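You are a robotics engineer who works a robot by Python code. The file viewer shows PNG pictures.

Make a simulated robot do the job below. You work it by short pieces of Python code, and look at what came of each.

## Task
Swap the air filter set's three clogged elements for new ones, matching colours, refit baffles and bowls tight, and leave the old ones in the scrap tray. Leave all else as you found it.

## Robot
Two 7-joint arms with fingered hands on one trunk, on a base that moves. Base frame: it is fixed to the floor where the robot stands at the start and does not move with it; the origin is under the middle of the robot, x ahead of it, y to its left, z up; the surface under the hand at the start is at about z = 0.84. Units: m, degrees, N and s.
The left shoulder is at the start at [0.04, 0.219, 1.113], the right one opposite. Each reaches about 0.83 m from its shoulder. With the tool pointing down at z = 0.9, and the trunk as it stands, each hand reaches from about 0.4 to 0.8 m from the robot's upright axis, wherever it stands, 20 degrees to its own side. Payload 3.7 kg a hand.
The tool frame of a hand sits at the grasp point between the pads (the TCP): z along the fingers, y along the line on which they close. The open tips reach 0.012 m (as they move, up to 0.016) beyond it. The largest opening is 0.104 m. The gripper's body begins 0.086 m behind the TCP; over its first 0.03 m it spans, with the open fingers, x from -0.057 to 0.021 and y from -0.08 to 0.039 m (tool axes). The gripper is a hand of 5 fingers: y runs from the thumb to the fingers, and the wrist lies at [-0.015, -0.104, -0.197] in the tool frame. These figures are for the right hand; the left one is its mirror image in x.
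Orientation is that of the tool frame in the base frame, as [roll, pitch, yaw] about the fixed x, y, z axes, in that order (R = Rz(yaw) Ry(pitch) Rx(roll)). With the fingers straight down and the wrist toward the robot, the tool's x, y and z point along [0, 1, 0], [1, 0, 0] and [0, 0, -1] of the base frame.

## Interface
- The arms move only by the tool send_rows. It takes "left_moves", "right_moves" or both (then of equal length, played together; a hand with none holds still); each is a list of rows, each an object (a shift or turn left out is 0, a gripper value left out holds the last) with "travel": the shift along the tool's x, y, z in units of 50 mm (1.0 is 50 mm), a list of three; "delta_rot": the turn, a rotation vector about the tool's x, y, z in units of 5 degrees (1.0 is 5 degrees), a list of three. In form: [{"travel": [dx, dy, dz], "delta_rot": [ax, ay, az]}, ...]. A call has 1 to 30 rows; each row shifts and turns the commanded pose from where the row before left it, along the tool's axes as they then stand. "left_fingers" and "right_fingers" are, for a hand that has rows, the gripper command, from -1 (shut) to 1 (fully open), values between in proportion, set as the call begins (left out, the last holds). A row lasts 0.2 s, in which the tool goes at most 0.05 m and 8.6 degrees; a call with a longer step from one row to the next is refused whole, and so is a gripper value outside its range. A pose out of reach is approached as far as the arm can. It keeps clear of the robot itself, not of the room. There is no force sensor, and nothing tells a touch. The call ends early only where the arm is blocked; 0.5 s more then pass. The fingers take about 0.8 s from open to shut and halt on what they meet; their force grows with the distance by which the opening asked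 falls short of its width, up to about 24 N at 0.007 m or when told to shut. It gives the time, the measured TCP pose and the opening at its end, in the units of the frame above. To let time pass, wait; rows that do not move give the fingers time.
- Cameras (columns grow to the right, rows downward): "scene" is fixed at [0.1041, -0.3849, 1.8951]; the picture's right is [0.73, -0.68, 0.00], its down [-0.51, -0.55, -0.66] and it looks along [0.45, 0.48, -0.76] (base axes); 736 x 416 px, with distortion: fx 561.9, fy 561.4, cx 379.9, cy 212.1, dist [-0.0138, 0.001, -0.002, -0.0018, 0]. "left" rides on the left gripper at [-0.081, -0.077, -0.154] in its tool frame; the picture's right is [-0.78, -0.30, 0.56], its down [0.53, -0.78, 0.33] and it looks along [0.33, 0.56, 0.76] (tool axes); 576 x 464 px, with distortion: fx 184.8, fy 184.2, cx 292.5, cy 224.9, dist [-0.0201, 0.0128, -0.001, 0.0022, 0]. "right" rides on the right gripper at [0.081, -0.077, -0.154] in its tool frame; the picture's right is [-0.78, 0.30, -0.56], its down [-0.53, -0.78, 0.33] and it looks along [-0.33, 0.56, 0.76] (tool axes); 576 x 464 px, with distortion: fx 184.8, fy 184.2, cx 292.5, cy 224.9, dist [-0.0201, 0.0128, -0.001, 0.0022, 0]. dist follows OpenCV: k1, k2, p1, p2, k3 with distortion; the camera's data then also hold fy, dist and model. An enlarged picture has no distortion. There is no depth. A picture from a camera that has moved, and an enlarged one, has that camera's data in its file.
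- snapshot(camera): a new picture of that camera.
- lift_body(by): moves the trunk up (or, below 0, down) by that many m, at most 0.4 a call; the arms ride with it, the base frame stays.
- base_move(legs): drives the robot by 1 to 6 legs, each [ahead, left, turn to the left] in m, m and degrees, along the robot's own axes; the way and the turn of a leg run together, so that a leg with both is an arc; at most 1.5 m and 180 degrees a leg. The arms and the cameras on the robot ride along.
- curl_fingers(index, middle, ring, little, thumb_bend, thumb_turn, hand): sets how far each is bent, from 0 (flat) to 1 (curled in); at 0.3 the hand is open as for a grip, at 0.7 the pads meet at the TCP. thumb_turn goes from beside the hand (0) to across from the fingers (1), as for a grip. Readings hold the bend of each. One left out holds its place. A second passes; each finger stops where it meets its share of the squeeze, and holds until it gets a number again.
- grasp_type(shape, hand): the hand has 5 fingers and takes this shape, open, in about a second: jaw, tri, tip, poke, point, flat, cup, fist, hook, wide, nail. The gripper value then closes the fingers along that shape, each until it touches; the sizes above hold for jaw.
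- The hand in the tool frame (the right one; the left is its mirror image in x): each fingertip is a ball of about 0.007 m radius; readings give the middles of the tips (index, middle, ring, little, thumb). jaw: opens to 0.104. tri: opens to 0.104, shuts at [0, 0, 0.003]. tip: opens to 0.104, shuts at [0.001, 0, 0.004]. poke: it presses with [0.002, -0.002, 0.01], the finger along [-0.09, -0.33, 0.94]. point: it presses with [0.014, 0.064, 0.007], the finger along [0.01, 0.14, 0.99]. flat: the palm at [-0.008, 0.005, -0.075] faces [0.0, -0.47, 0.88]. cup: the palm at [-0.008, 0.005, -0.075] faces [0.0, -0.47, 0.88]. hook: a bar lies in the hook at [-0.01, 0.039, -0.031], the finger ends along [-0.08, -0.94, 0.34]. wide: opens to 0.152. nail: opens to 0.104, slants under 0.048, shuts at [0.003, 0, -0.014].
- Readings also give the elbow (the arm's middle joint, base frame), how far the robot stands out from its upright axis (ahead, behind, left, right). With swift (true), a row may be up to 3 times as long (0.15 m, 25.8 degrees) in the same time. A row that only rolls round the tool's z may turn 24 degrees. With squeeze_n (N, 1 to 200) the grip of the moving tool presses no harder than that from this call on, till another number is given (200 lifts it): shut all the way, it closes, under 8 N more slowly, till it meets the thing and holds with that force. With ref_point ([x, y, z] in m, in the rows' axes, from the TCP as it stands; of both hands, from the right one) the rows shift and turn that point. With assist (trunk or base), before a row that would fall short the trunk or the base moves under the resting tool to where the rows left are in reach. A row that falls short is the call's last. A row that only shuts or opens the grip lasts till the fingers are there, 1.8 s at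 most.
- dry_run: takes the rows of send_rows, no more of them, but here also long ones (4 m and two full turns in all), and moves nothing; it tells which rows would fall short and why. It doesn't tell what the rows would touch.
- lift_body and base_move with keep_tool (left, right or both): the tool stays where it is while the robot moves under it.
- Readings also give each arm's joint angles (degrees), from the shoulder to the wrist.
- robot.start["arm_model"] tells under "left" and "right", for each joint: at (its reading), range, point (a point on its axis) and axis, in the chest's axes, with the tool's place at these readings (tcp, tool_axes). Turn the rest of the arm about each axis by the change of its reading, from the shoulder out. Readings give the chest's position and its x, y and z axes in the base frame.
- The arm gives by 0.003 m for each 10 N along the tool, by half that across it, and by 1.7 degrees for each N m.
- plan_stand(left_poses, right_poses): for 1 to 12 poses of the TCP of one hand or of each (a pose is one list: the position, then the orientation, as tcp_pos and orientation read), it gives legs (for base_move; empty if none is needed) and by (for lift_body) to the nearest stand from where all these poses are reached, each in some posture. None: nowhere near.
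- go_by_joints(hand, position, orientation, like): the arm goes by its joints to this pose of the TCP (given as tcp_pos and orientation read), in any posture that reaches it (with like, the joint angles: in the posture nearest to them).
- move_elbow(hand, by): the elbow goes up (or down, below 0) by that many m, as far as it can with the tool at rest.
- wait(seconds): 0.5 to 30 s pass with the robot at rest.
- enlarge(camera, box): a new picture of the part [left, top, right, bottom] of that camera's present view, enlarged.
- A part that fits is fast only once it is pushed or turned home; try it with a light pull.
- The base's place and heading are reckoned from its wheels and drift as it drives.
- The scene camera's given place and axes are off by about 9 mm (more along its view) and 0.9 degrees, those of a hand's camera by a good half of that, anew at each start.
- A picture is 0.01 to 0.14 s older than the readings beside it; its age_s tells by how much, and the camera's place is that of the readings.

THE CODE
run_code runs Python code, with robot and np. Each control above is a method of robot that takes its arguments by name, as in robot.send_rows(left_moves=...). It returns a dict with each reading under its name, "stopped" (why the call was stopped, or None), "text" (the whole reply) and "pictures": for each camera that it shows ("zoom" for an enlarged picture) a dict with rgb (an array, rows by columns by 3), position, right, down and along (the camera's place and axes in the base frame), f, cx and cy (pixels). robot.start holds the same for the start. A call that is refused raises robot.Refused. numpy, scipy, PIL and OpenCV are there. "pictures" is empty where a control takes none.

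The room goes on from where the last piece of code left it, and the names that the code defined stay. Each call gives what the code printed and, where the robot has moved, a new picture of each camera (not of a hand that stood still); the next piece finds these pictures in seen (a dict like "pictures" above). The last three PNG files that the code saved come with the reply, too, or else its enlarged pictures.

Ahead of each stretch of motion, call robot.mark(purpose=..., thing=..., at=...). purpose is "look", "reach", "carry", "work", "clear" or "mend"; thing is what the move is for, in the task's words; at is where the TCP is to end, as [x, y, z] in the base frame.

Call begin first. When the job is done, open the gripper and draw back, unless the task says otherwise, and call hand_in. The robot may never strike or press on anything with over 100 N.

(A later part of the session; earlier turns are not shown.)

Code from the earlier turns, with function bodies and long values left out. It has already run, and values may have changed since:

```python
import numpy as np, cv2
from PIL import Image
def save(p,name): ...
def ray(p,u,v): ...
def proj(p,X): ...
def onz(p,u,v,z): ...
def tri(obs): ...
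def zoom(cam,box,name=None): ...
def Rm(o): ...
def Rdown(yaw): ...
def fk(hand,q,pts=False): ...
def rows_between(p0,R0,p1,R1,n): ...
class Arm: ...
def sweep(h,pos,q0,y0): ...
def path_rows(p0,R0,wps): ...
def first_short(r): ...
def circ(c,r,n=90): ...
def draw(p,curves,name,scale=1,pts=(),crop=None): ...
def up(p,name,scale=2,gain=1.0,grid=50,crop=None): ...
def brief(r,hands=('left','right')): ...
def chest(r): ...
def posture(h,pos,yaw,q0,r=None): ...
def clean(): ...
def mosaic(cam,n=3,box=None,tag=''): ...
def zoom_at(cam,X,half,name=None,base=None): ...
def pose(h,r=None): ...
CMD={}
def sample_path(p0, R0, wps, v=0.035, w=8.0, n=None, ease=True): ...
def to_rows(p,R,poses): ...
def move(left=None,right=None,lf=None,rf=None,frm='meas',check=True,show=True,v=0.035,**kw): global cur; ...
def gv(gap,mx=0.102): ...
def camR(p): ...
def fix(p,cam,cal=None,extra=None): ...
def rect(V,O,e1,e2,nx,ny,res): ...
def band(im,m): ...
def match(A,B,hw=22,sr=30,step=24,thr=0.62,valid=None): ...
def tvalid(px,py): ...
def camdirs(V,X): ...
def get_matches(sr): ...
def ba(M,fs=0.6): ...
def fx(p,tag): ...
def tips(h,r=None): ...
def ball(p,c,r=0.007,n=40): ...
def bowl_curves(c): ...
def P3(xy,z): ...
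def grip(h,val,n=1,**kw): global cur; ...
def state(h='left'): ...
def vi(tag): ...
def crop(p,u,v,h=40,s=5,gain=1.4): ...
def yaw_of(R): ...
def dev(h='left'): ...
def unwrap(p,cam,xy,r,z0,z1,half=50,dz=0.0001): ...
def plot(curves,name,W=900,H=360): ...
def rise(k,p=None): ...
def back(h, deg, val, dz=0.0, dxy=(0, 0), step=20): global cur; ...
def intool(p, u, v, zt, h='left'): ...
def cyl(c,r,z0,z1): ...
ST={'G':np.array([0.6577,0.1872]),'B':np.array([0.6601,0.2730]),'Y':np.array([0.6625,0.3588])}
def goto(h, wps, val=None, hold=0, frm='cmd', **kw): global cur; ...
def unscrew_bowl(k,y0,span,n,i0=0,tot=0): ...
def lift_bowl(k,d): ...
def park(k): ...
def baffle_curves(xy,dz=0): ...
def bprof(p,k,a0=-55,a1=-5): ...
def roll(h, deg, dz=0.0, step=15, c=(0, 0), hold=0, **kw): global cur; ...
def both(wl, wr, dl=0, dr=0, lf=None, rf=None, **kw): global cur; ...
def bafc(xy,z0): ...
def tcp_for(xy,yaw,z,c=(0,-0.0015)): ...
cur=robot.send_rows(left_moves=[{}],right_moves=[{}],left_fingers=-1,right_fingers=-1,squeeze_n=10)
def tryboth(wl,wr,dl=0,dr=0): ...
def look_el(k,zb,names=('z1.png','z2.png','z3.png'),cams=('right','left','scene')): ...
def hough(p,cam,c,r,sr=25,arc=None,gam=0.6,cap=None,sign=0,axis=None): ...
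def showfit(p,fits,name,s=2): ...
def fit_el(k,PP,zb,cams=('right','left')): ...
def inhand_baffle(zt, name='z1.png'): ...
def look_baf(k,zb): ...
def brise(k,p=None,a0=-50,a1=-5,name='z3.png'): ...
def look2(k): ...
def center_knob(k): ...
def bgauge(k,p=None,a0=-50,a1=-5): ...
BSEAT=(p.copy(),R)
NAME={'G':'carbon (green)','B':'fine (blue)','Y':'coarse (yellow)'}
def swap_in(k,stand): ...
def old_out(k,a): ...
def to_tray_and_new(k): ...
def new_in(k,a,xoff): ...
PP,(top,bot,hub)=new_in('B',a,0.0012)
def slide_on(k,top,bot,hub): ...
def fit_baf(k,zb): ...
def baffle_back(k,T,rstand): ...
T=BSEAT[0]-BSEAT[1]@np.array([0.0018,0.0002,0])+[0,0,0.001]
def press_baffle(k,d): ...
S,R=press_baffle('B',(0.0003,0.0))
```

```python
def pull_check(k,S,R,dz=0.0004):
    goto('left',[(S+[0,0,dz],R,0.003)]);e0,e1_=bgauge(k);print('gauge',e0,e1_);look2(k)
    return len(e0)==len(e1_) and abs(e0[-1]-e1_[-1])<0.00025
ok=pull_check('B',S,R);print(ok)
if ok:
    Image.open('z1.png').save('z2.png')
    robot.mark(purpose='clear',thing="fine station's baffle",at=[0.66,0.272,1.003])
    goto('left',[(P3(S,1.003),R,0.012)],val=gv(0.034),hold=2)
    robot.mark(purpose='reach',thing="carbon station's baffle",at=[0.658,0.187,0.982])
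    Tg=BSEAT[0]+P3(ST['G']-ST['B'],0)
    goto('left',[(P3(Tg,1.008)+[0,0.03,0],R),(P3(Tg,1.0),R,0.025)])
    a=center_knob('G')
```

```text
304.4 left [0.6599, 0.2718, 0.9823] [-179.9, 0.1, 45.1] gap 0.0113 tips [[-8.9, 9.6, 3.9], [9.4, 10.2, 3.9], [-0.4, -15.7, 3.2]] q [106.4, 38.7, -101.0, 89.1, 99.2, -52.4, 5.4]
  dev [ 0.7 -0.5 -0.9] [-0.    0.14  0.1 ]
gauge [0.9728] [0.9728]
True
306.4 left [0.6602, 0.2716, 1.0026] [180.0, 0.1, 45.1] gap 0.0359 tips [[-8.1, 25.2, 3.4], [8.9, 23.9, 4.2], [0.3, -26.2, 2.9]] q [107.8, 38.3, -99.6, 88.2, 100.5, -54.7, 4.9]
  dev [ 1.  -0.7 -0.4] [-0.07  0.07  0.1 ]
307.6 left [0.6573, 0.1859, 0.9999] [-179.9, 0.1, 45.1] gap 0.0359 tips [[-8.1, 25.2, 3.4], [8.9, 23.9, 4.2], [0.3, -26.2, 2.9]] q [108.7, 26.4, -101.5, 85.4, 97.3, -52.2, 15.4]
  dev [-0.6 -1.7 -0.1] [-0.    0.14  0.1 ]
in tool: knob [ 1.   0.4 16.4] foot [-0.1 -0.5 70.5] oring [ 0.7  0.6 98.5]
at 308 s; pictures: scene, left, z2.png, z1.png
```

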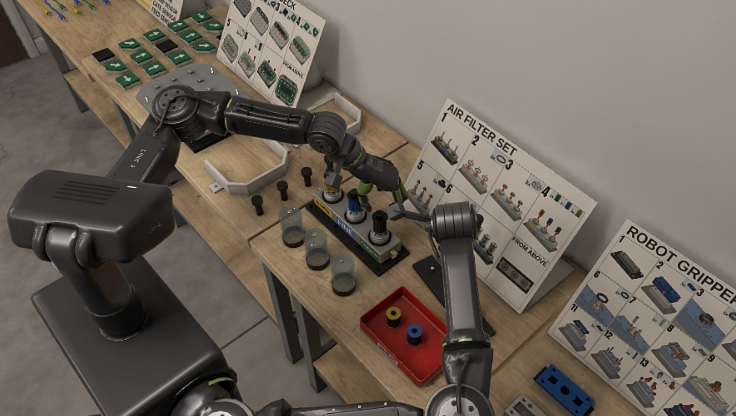

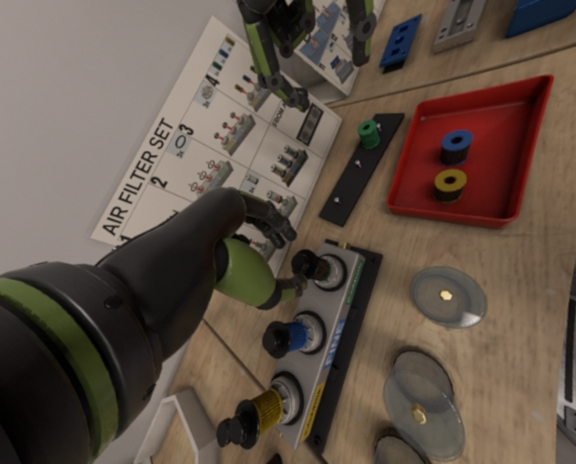

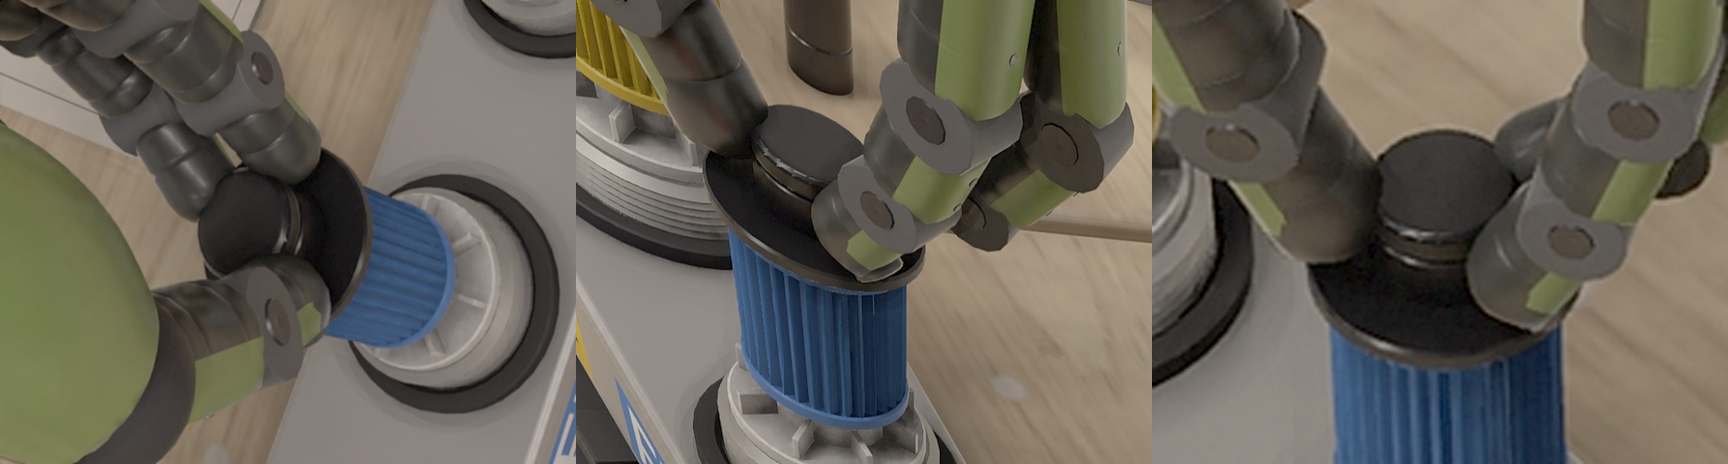

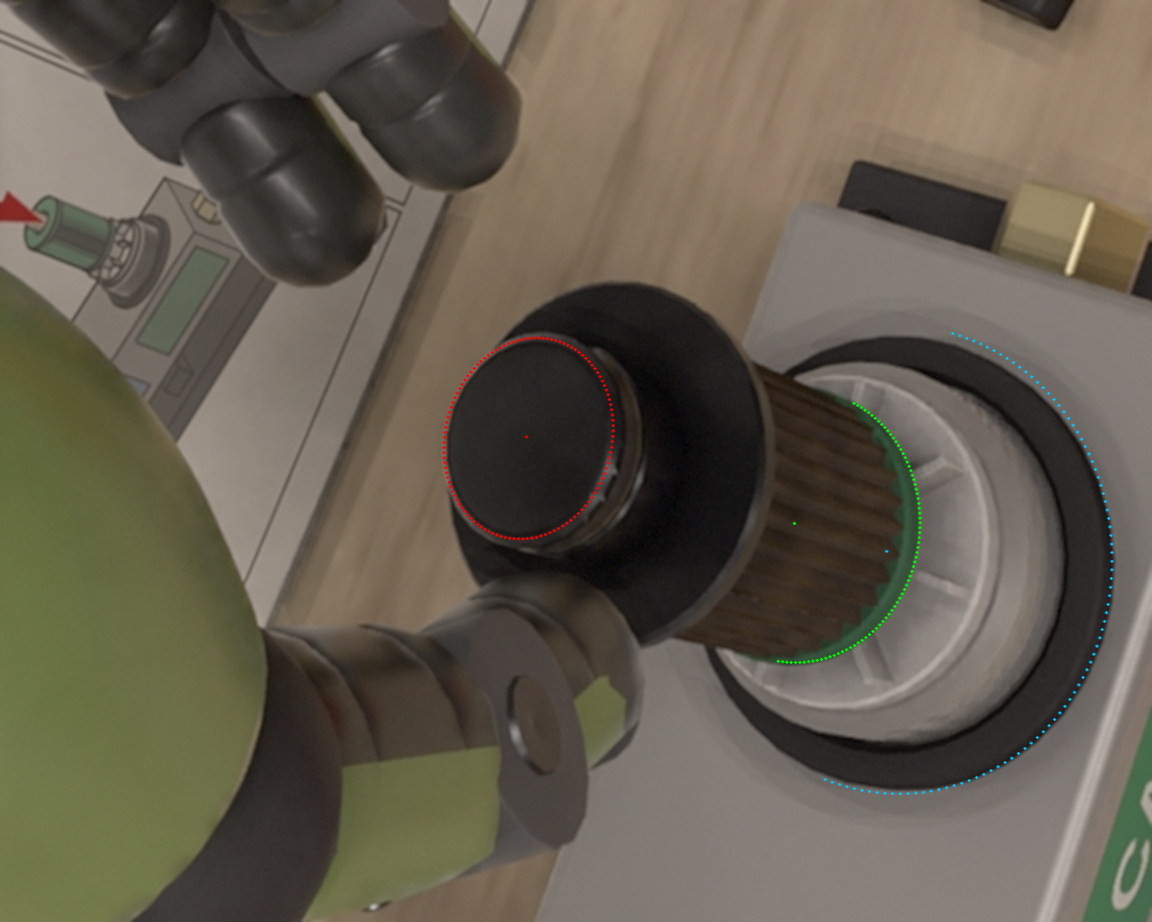

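```python
p,R=CMD['left'];p=p+R@np.array([a[0]-0.0005,a[1]+0.0012,0])
goto('left',[(P3(p,0.993),R,0.008),(P3(p,0.9818),R,0.008)],val=gv(0.030))
grip('left',-1,n=7,squeeze_n=20);state()
a,b,c=look2('G')
```

```text
308.8 left [0.6609, 0.1849, 0.9811] [-179.9, 0.1, 45.1] gap 0.0297 tips [[-7.6, 21.5, 4.5], [8.7, 21.9, 4.1], [0.2, -23.9, 3.0]] q [106.8, 26.3, -102.1, 85.5, 95.5, -50.6, 15.9]
  dev [ 1.5 -2.  -0.7] [-0.    0.14  0.1 ]
311.5 left [0.6604, 0.1859, 0.9821] [-179.9, 0.1, 45.1] gap 0.0088 tips [[-9.2, 7.2, 3.8], [9.3, 8.1, 3.7], [-0.7, -18.3, 2.5]] q [106.8, 26.3, -102.1, 85.4, 95.5, -50.6, 15.8]
at 312 s; pictures: scene, left, z1.png
```

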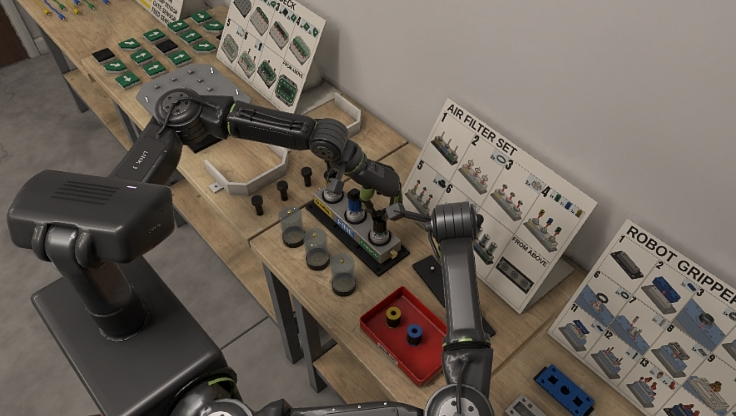

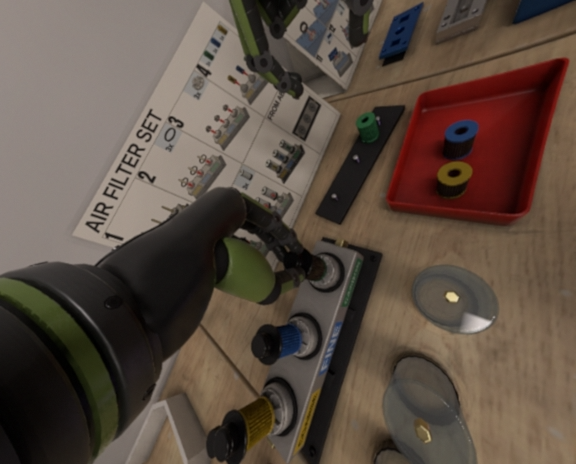

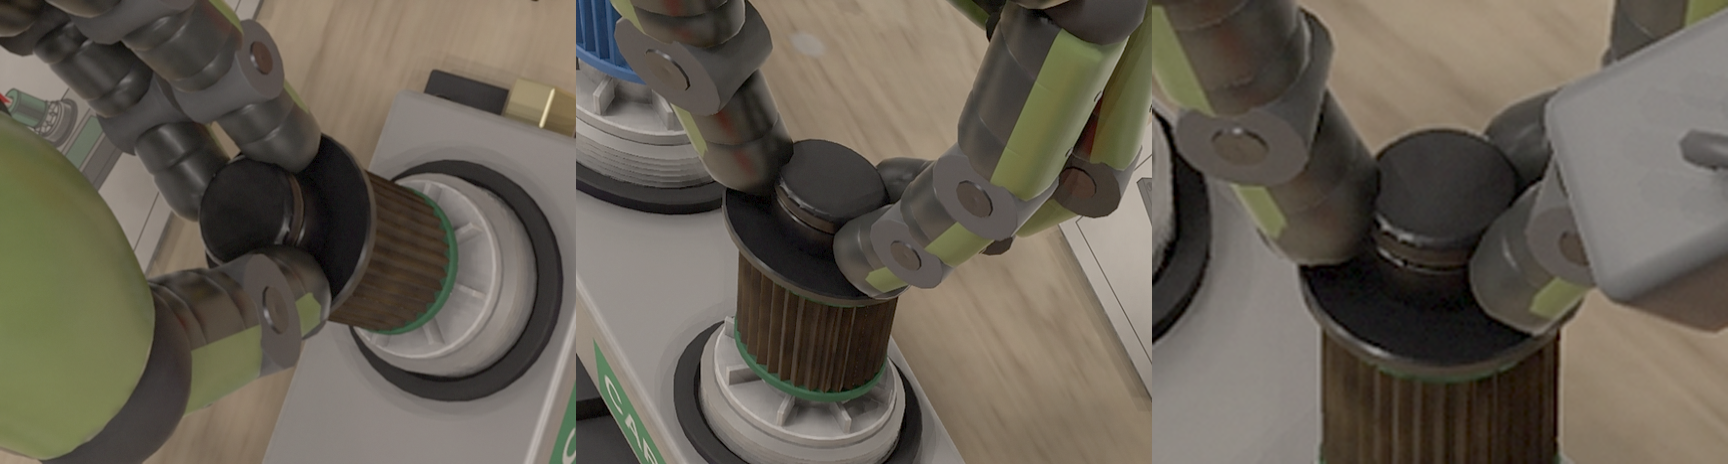

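```python
robot.mark(purpose='work',thing="carbon station's baffle",at=[0.658,0.187,0.99])
p,R=CMD['left'];GSEAT=(p.copy(),R)
goto('left',[(p+[0,0,0.008],R,0.0025)]);print(bgauge('G'))
a,b,c=look2('G')
```

```text
313.0 left [0.6606, 0.1854, 0.9885] [180.0, 0.1, 45.1] gap 0.0078 tips [[-9.5, 4.8, 3.4], [9.7, 7.7, 3.4], [0.8, -17.0, 1.9]] q [107.3, 26.3, -101.5, 85.2, 96.1, -51.5, 15.5]
  dev [ 1.2 -1.5 -1.3] [-0.07  0.07  0.1 ]
(array([0.9724]), array([0.9722, 0.9819]))
at 313 s; pictures: scene, left, z1.png
```

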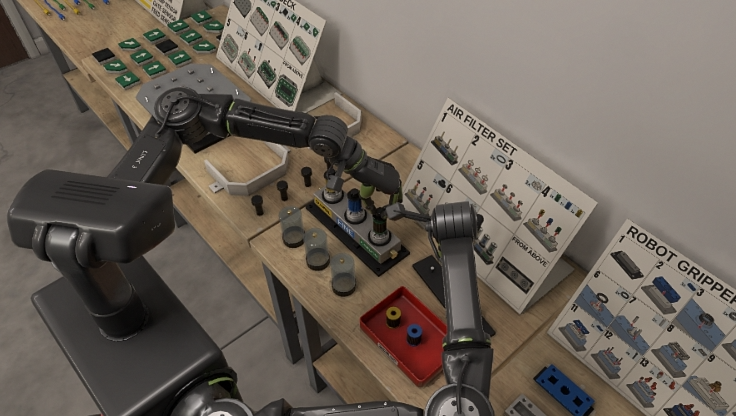

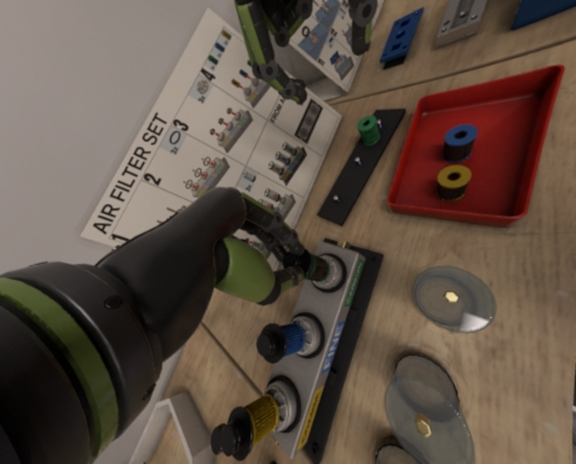

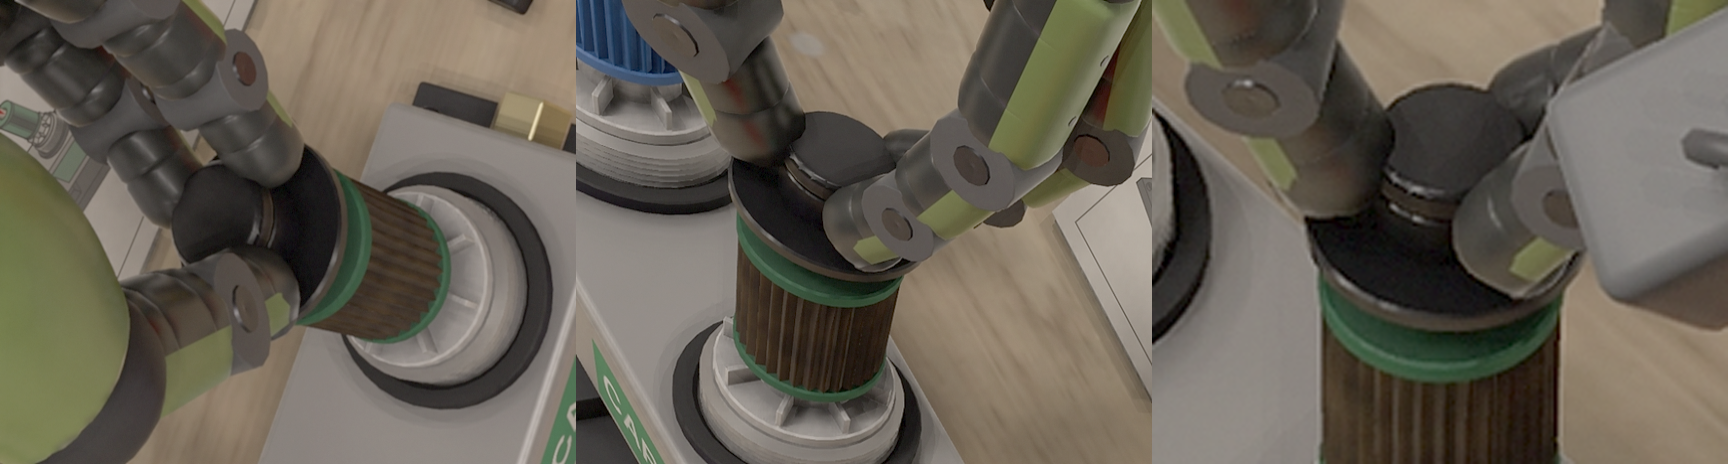

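```python
d1,d2=fit_baf('G',0.969+0.007)
```

```text
disc - axis mm [ 1.5 -0.3  9.3] [1.5 0.2 1.2]
knob - axis mm [2.3 0.5 6.9] [0.5 0.5]
at 313 s; pictures: z1.png, z2.png, z3.png
```

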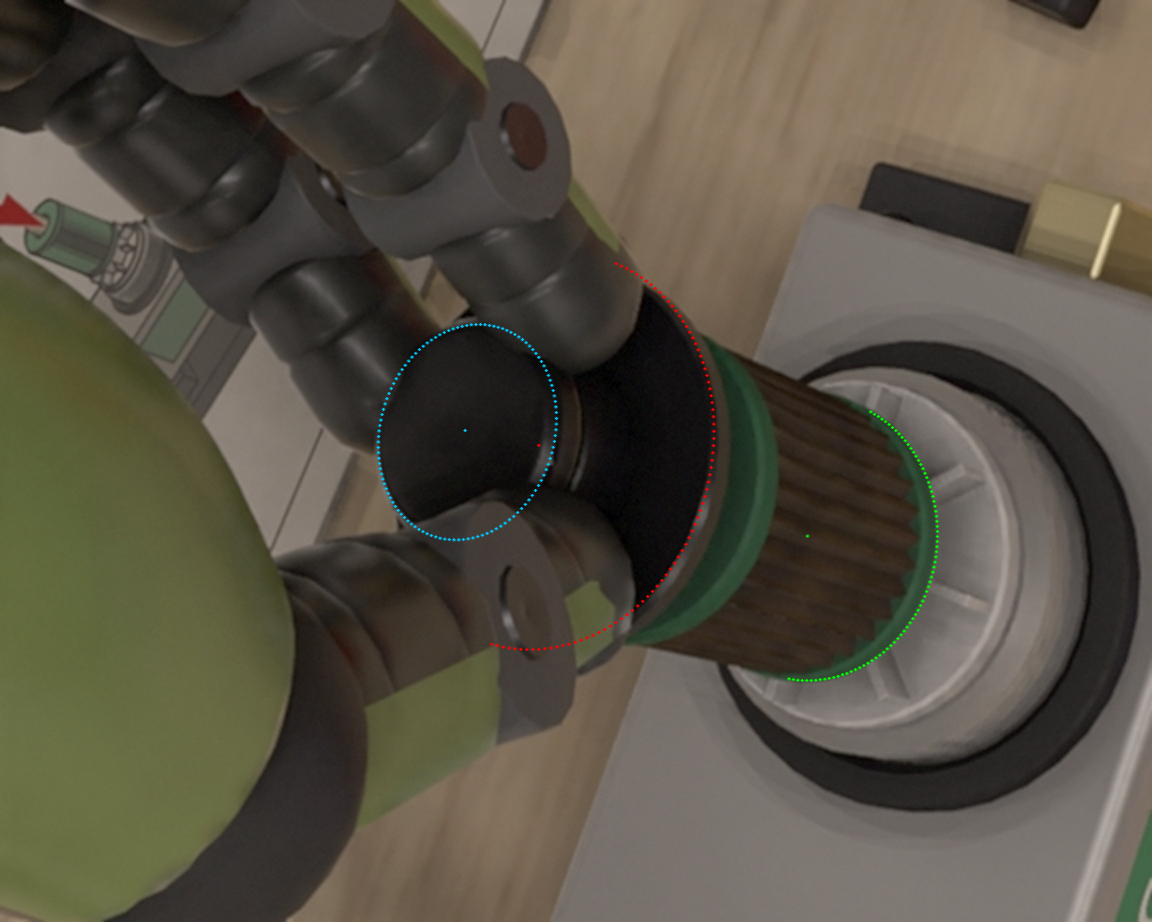

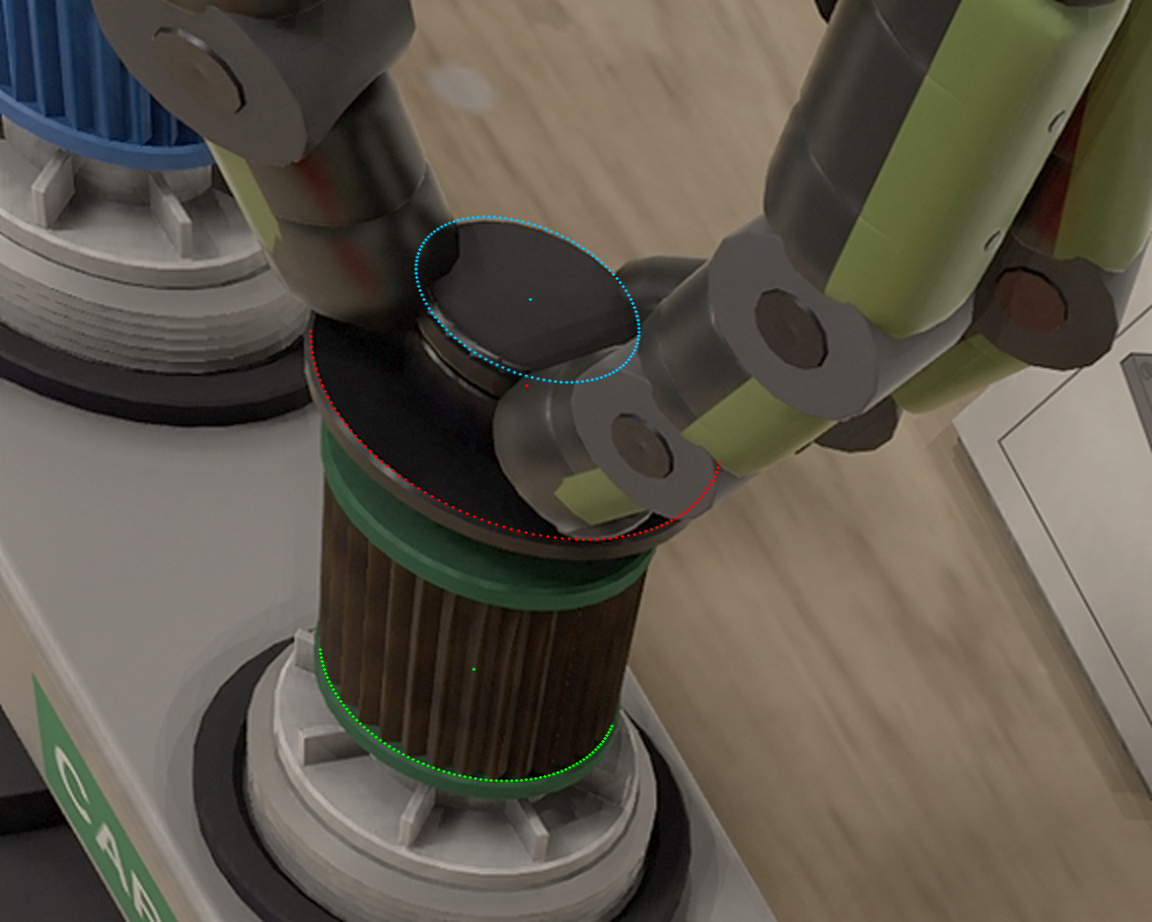

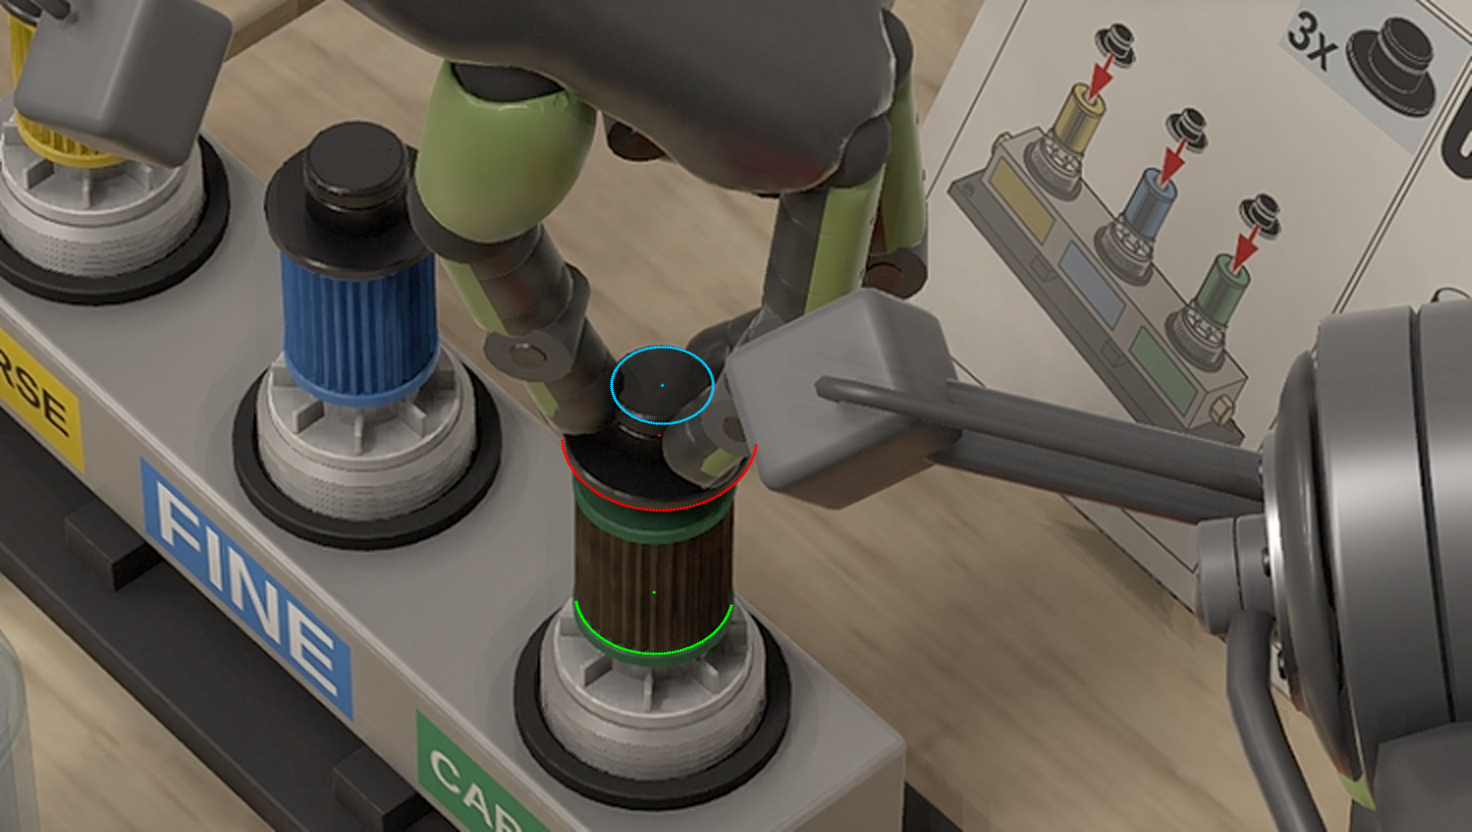

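```python
a=swap_in('G',P3([0.66,0.385],1.025))
_=inhand_baffle(GSEAT[0][2]+0.0011-0.969,'z3.png')
```

```text
314.3 left [0.6586, 0.1862, 1.0193] [-179.9, 0.1, 45.1] gap 0.0101 tips [[-9.3, 6.1, 3.0], [8.4, 7.4, 4.1], [-0.7, -17.7, 1.6]] q [110.4, 25.9, -100.7, 83.7, 99.6, -54.1, 14.0]
  dev [-0.8 -0.7 -0.7] [-0.    0.14  0.1 ]
317.6 left [0.6604, 0.383, 1.0238] [180.0, 0.1, 45.1] gap 0.0088 tips [[-9.4, 5.2, 3.3], [8.1, 9.0, 3.7], [-0.1, -18.0, 3.4]] q [108.0, 50.5, -96.0, 84.8, 107.5, -62.1, -11.7]
  dev [ 0.4 -2.  -1.2] [-0.07  0.07  0.1 ]
317.6 right [0.6586, 0.1888, 0.9836] [179.9, -0.2, 110.2] gap 0.0491 tips [[8.1, 31.3, 4.1], [-8.0, 31.1, 4.6], [-0.3, -33.2, 3.1]] q [99.7, 17.0, -89.9, 86.2, -110.5, 69.6, -126.1]
  dev [-0.5  1.1 -1.4] [ 0.22 -0.03  0.2 ]
element top in tool [-0.1 -1.5 16.5]
knob top in tool [ 2.9 -1.5 -0.7] disc [ 2.3 -1.7 13.4]
at 318 s; pictures: scene, right, left, z1.png, z3.png
```

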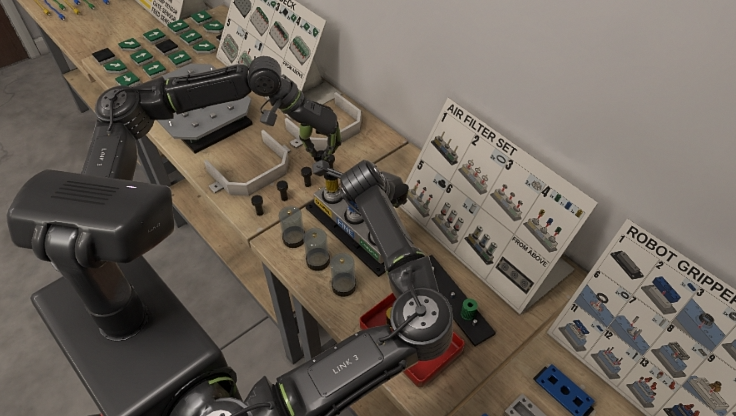

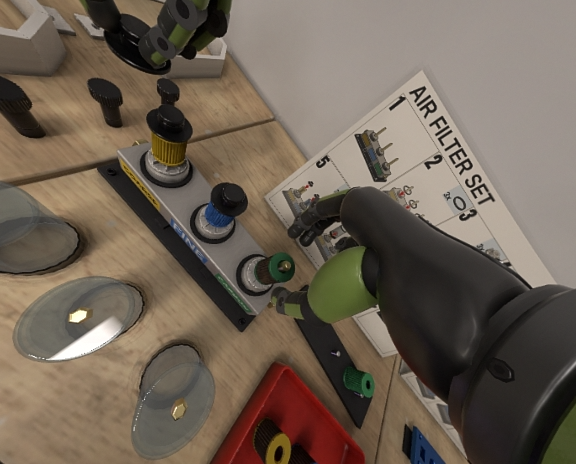

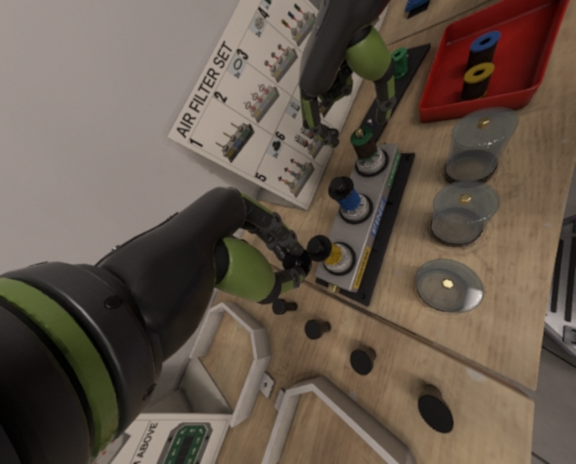

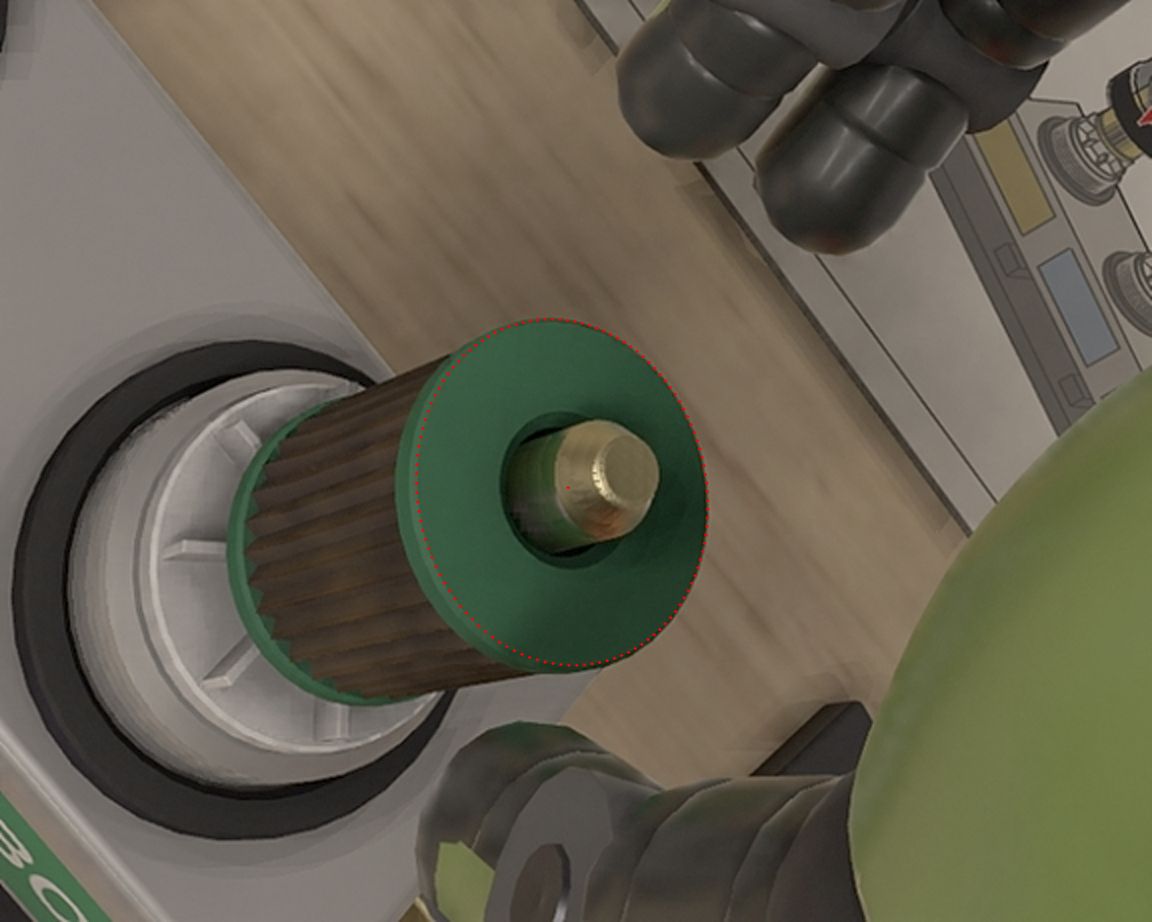

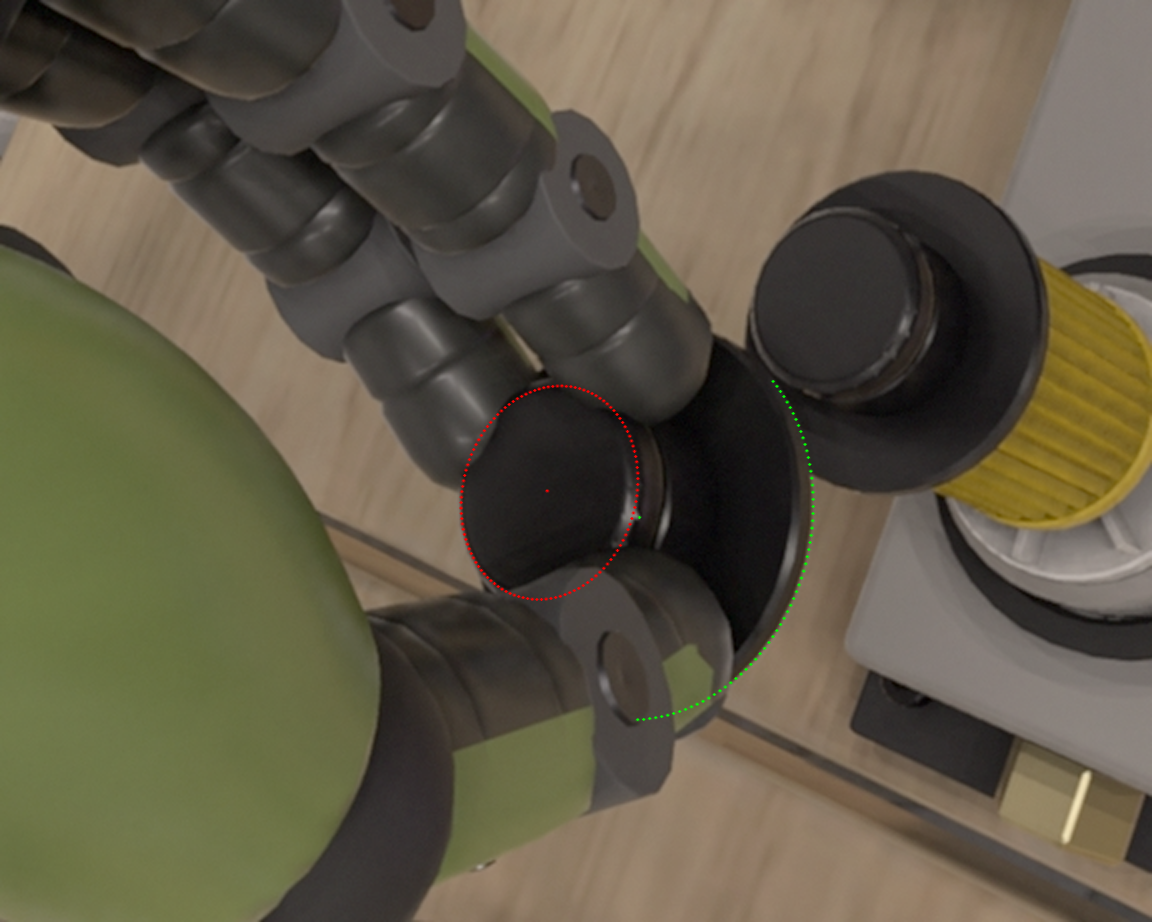

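```python
old_out('G',a-np.array([0.0006,0,0]))
Image.open('z1.png').save('z3.png')
assert 0.017<cur['right_finger_gap']<0.028
a=to_tray_and_new('G');state('left')
```

```text
319.5 right [0.6606, 0.1876, 0.9548] [179.9, -0.2, 110.2] gap 0.0491 tips [[8.1, 31.3, 4.1], [-8.0, 31.1, 4.6], [-0.3, -33.2, 3.1]] q [97.0, 17.5, -91.6, 87.1, -113.5, 67.3, -124.6]
  dev [ 1.6  0.6 -0.7] [ 0.22 -0.03  0.2 ]
321.0 right [0.6605, 0.1876, 0.9547] [179.9, -0.2, 110.2] gap 0.0243 tips [[8.9, 16.3, 4.6], [-7.8, 16.8, 3.9], [1.3, -22.3, 3.2]] q [97.0, 17.5, -91.6, 87.1, -113.5, 67.3, -124.6]
322.5 right [0.6575, 0.1857, 1.0296] [179.9, -0.2, 110.2] gap 0.0209 tips [[8.9, 18.1, 4.9], [-9.0, 15.8, 3.9], [-0.5, -20.9, 2.5]] q [103.7, 16.9, -87.2, 84.3, -106.0, 73.0, -129.2]
  dev [-1.5 -1.3 -0.4] [ 0.22 -0.03  0.2 ]
326.4 right [0.5499, -0.0789, 0.8751] [-179.9, -0.1, 100.4] gap 0.0219 tips [[8.4, 16.9, 3.7], [-9.0, 15.8, 3.9], [0.0, -20.7, 3.5]] q [87.4, 68.7, -95.2, 124.7, -125.3, 60.1, -124.3]
  dev [-0.1  1.1  0.6] [0.08 0.12 0.4 ]
329.0 right [0.5489, -0.0808, 0.9258] [-179.9, -0.1, 100.4] gap 0.049 tips [[8.9, 32.2, 4.2], [-9.8, 31.8, 3.8], [0.2, -32.4, 4.0]] q [95.9, 69.3, -93.9, 125.3, -115.9, 65.0, -127.9]
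  dev [-1.1 -0.8  0.8] [0.08 0.12 0.4 ]
330.6 right [0.6807, -0.0731, 0.9134] [-179.9, -0.2, 105.0] gap 0.049 tips [[8.9, 32.2, 4.2], [-9.8, 31.8, 3.8], [0.2, -32.4, 4.0]] q [92.1, 52.0, -93.3, 93.5, -108.2, 55.5, -147.0]
  dev [ 2.8 -0.7  1.4] [0.17 0.15 0.  ]
element top in tool [ 2.5 -4.1 21. ]
330.6 left [0.6608, 0.3834, 1.0237] [180.0, 0.1, 45.1] gap 0.0088 tips [[-9.4, 5.2, 3.3], [8.1, 9.0, 3.7], [-0.1, -18.0, 3.4]] q [108.6, 50.4, -97.7, 84.8, 108.2, -61.0, -12.0]
at 331 s; pictures: scene, right, z3.png, z2.png, z1.png
```

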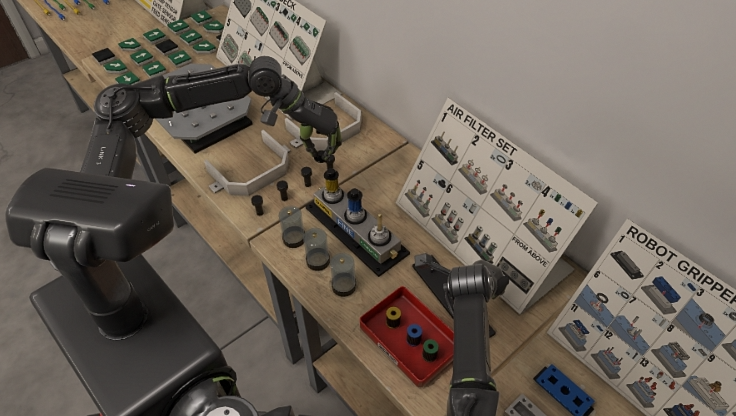

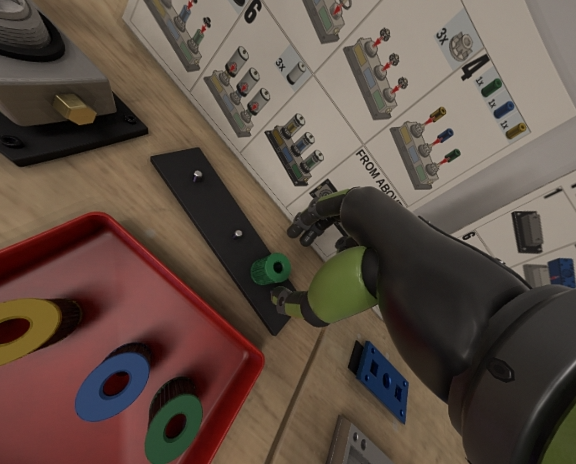

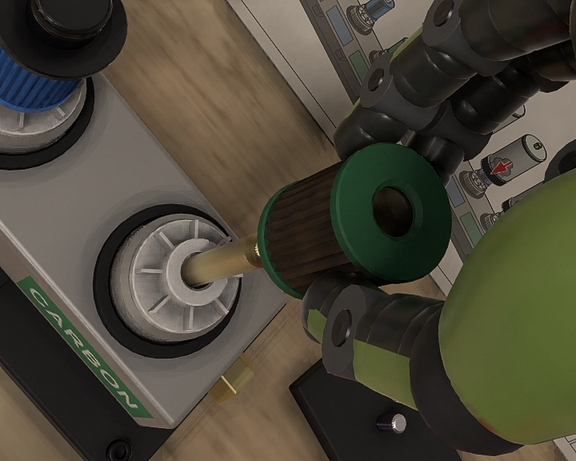

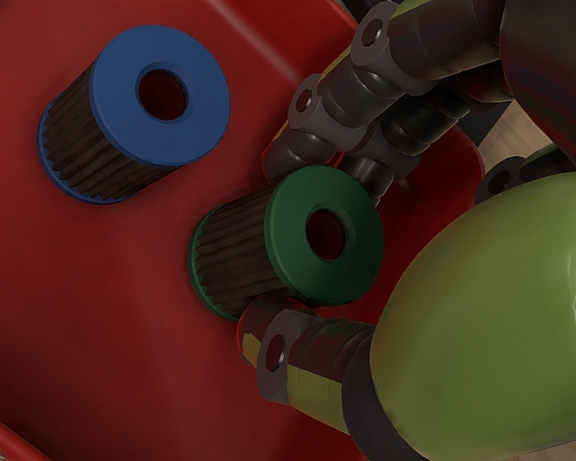

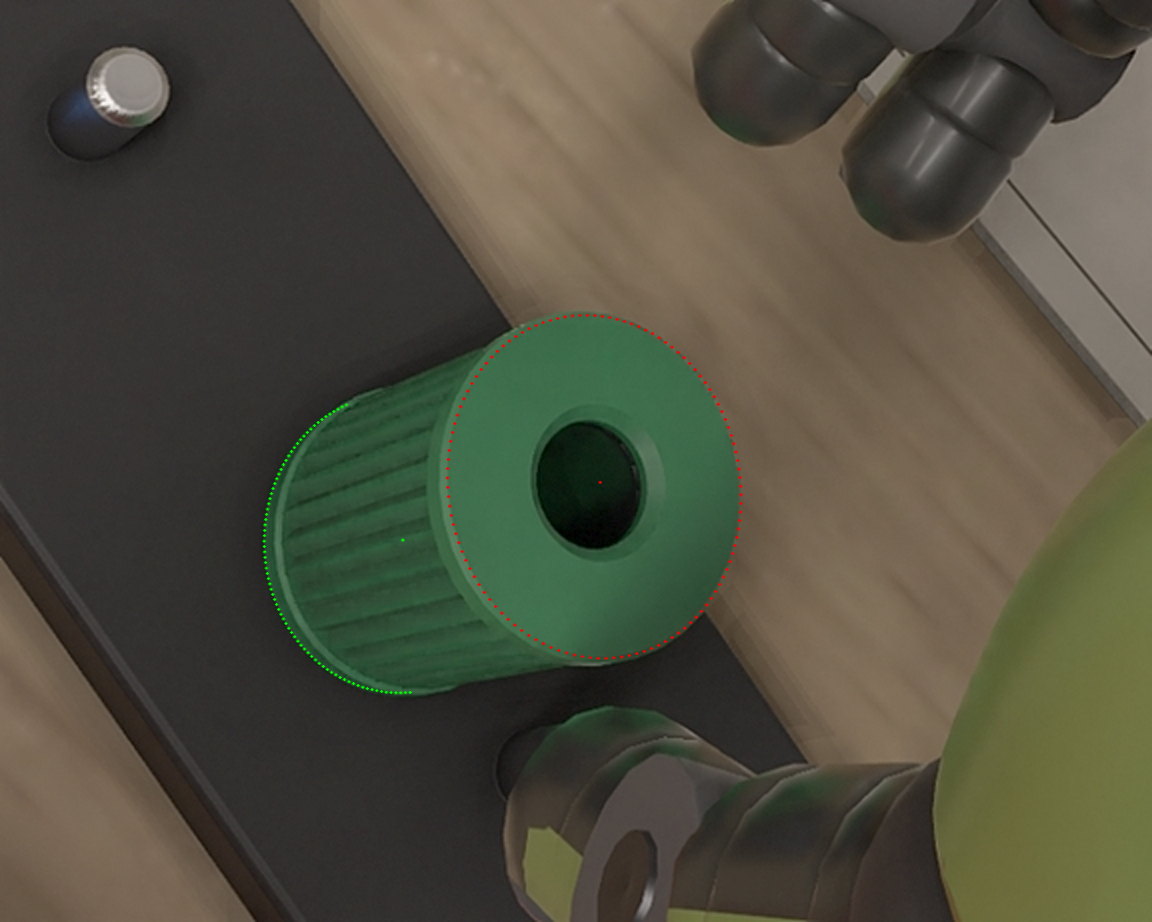

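```python
PP,(top,bot,hub)=new_in('G',a+np.array([0.0003,0,0]),0.0003)
```

```text
331.9 right [0.6766, -0.0722, 0.8782] [-179.9, -0.1, 104.9] gap 0.049 tips [[8.9, 32.2, 4.2], [-9.8, 31.8, 3.8], [0.2, -32.4, 4.0]] q [88.4, 52.3, -94.5, 94.2, -112.2, 52.0, -144.7]
  dev [ 1.9 -0.6  0.2] [ 0.07  0.12 -0.1 ]
333.8 right [0.6767, -0.0721, 0.8782] [-179.9, -0.1, 104.9] gap 0.0226 tips [[9.0, 18.7, 3.8], [-9.1, 18.2, 4.2], [-0.5, -19.8, 3.8]] q [88.4, 52.2, -94.5, 94.2, -112.2, 52.0, -144.7]
337.4 right [0.6591, 0.1868, 1.0143] [-179.9, 0.2, 110.0] gap 0.0226 tips [[9.0, 18.7, 3.8], [-9.1, 18.2, 4.2], [-0.5, -19.8, 3.8]] q [104.2, 16.5, -90.6, 84.6, -106.0, 70.7, -127.6]
  dev [-0.   0.1  0.3] [-0.22  0.03 -0.  ]
top [0.6598 0.1865 1.0279] [0.1 0.1]
bottom [0.6595 0.1866 0.9887] [0.2 0.2]
hub [0.6582 0.1864 0.9265] [0.1 0.1]
top-hub mm [  1.6   0.1 101.4] bottom-hub mm [ 1.3  0.2 62.3]
at 337 s; pictures: scene, right, z1.png, z2.png
```

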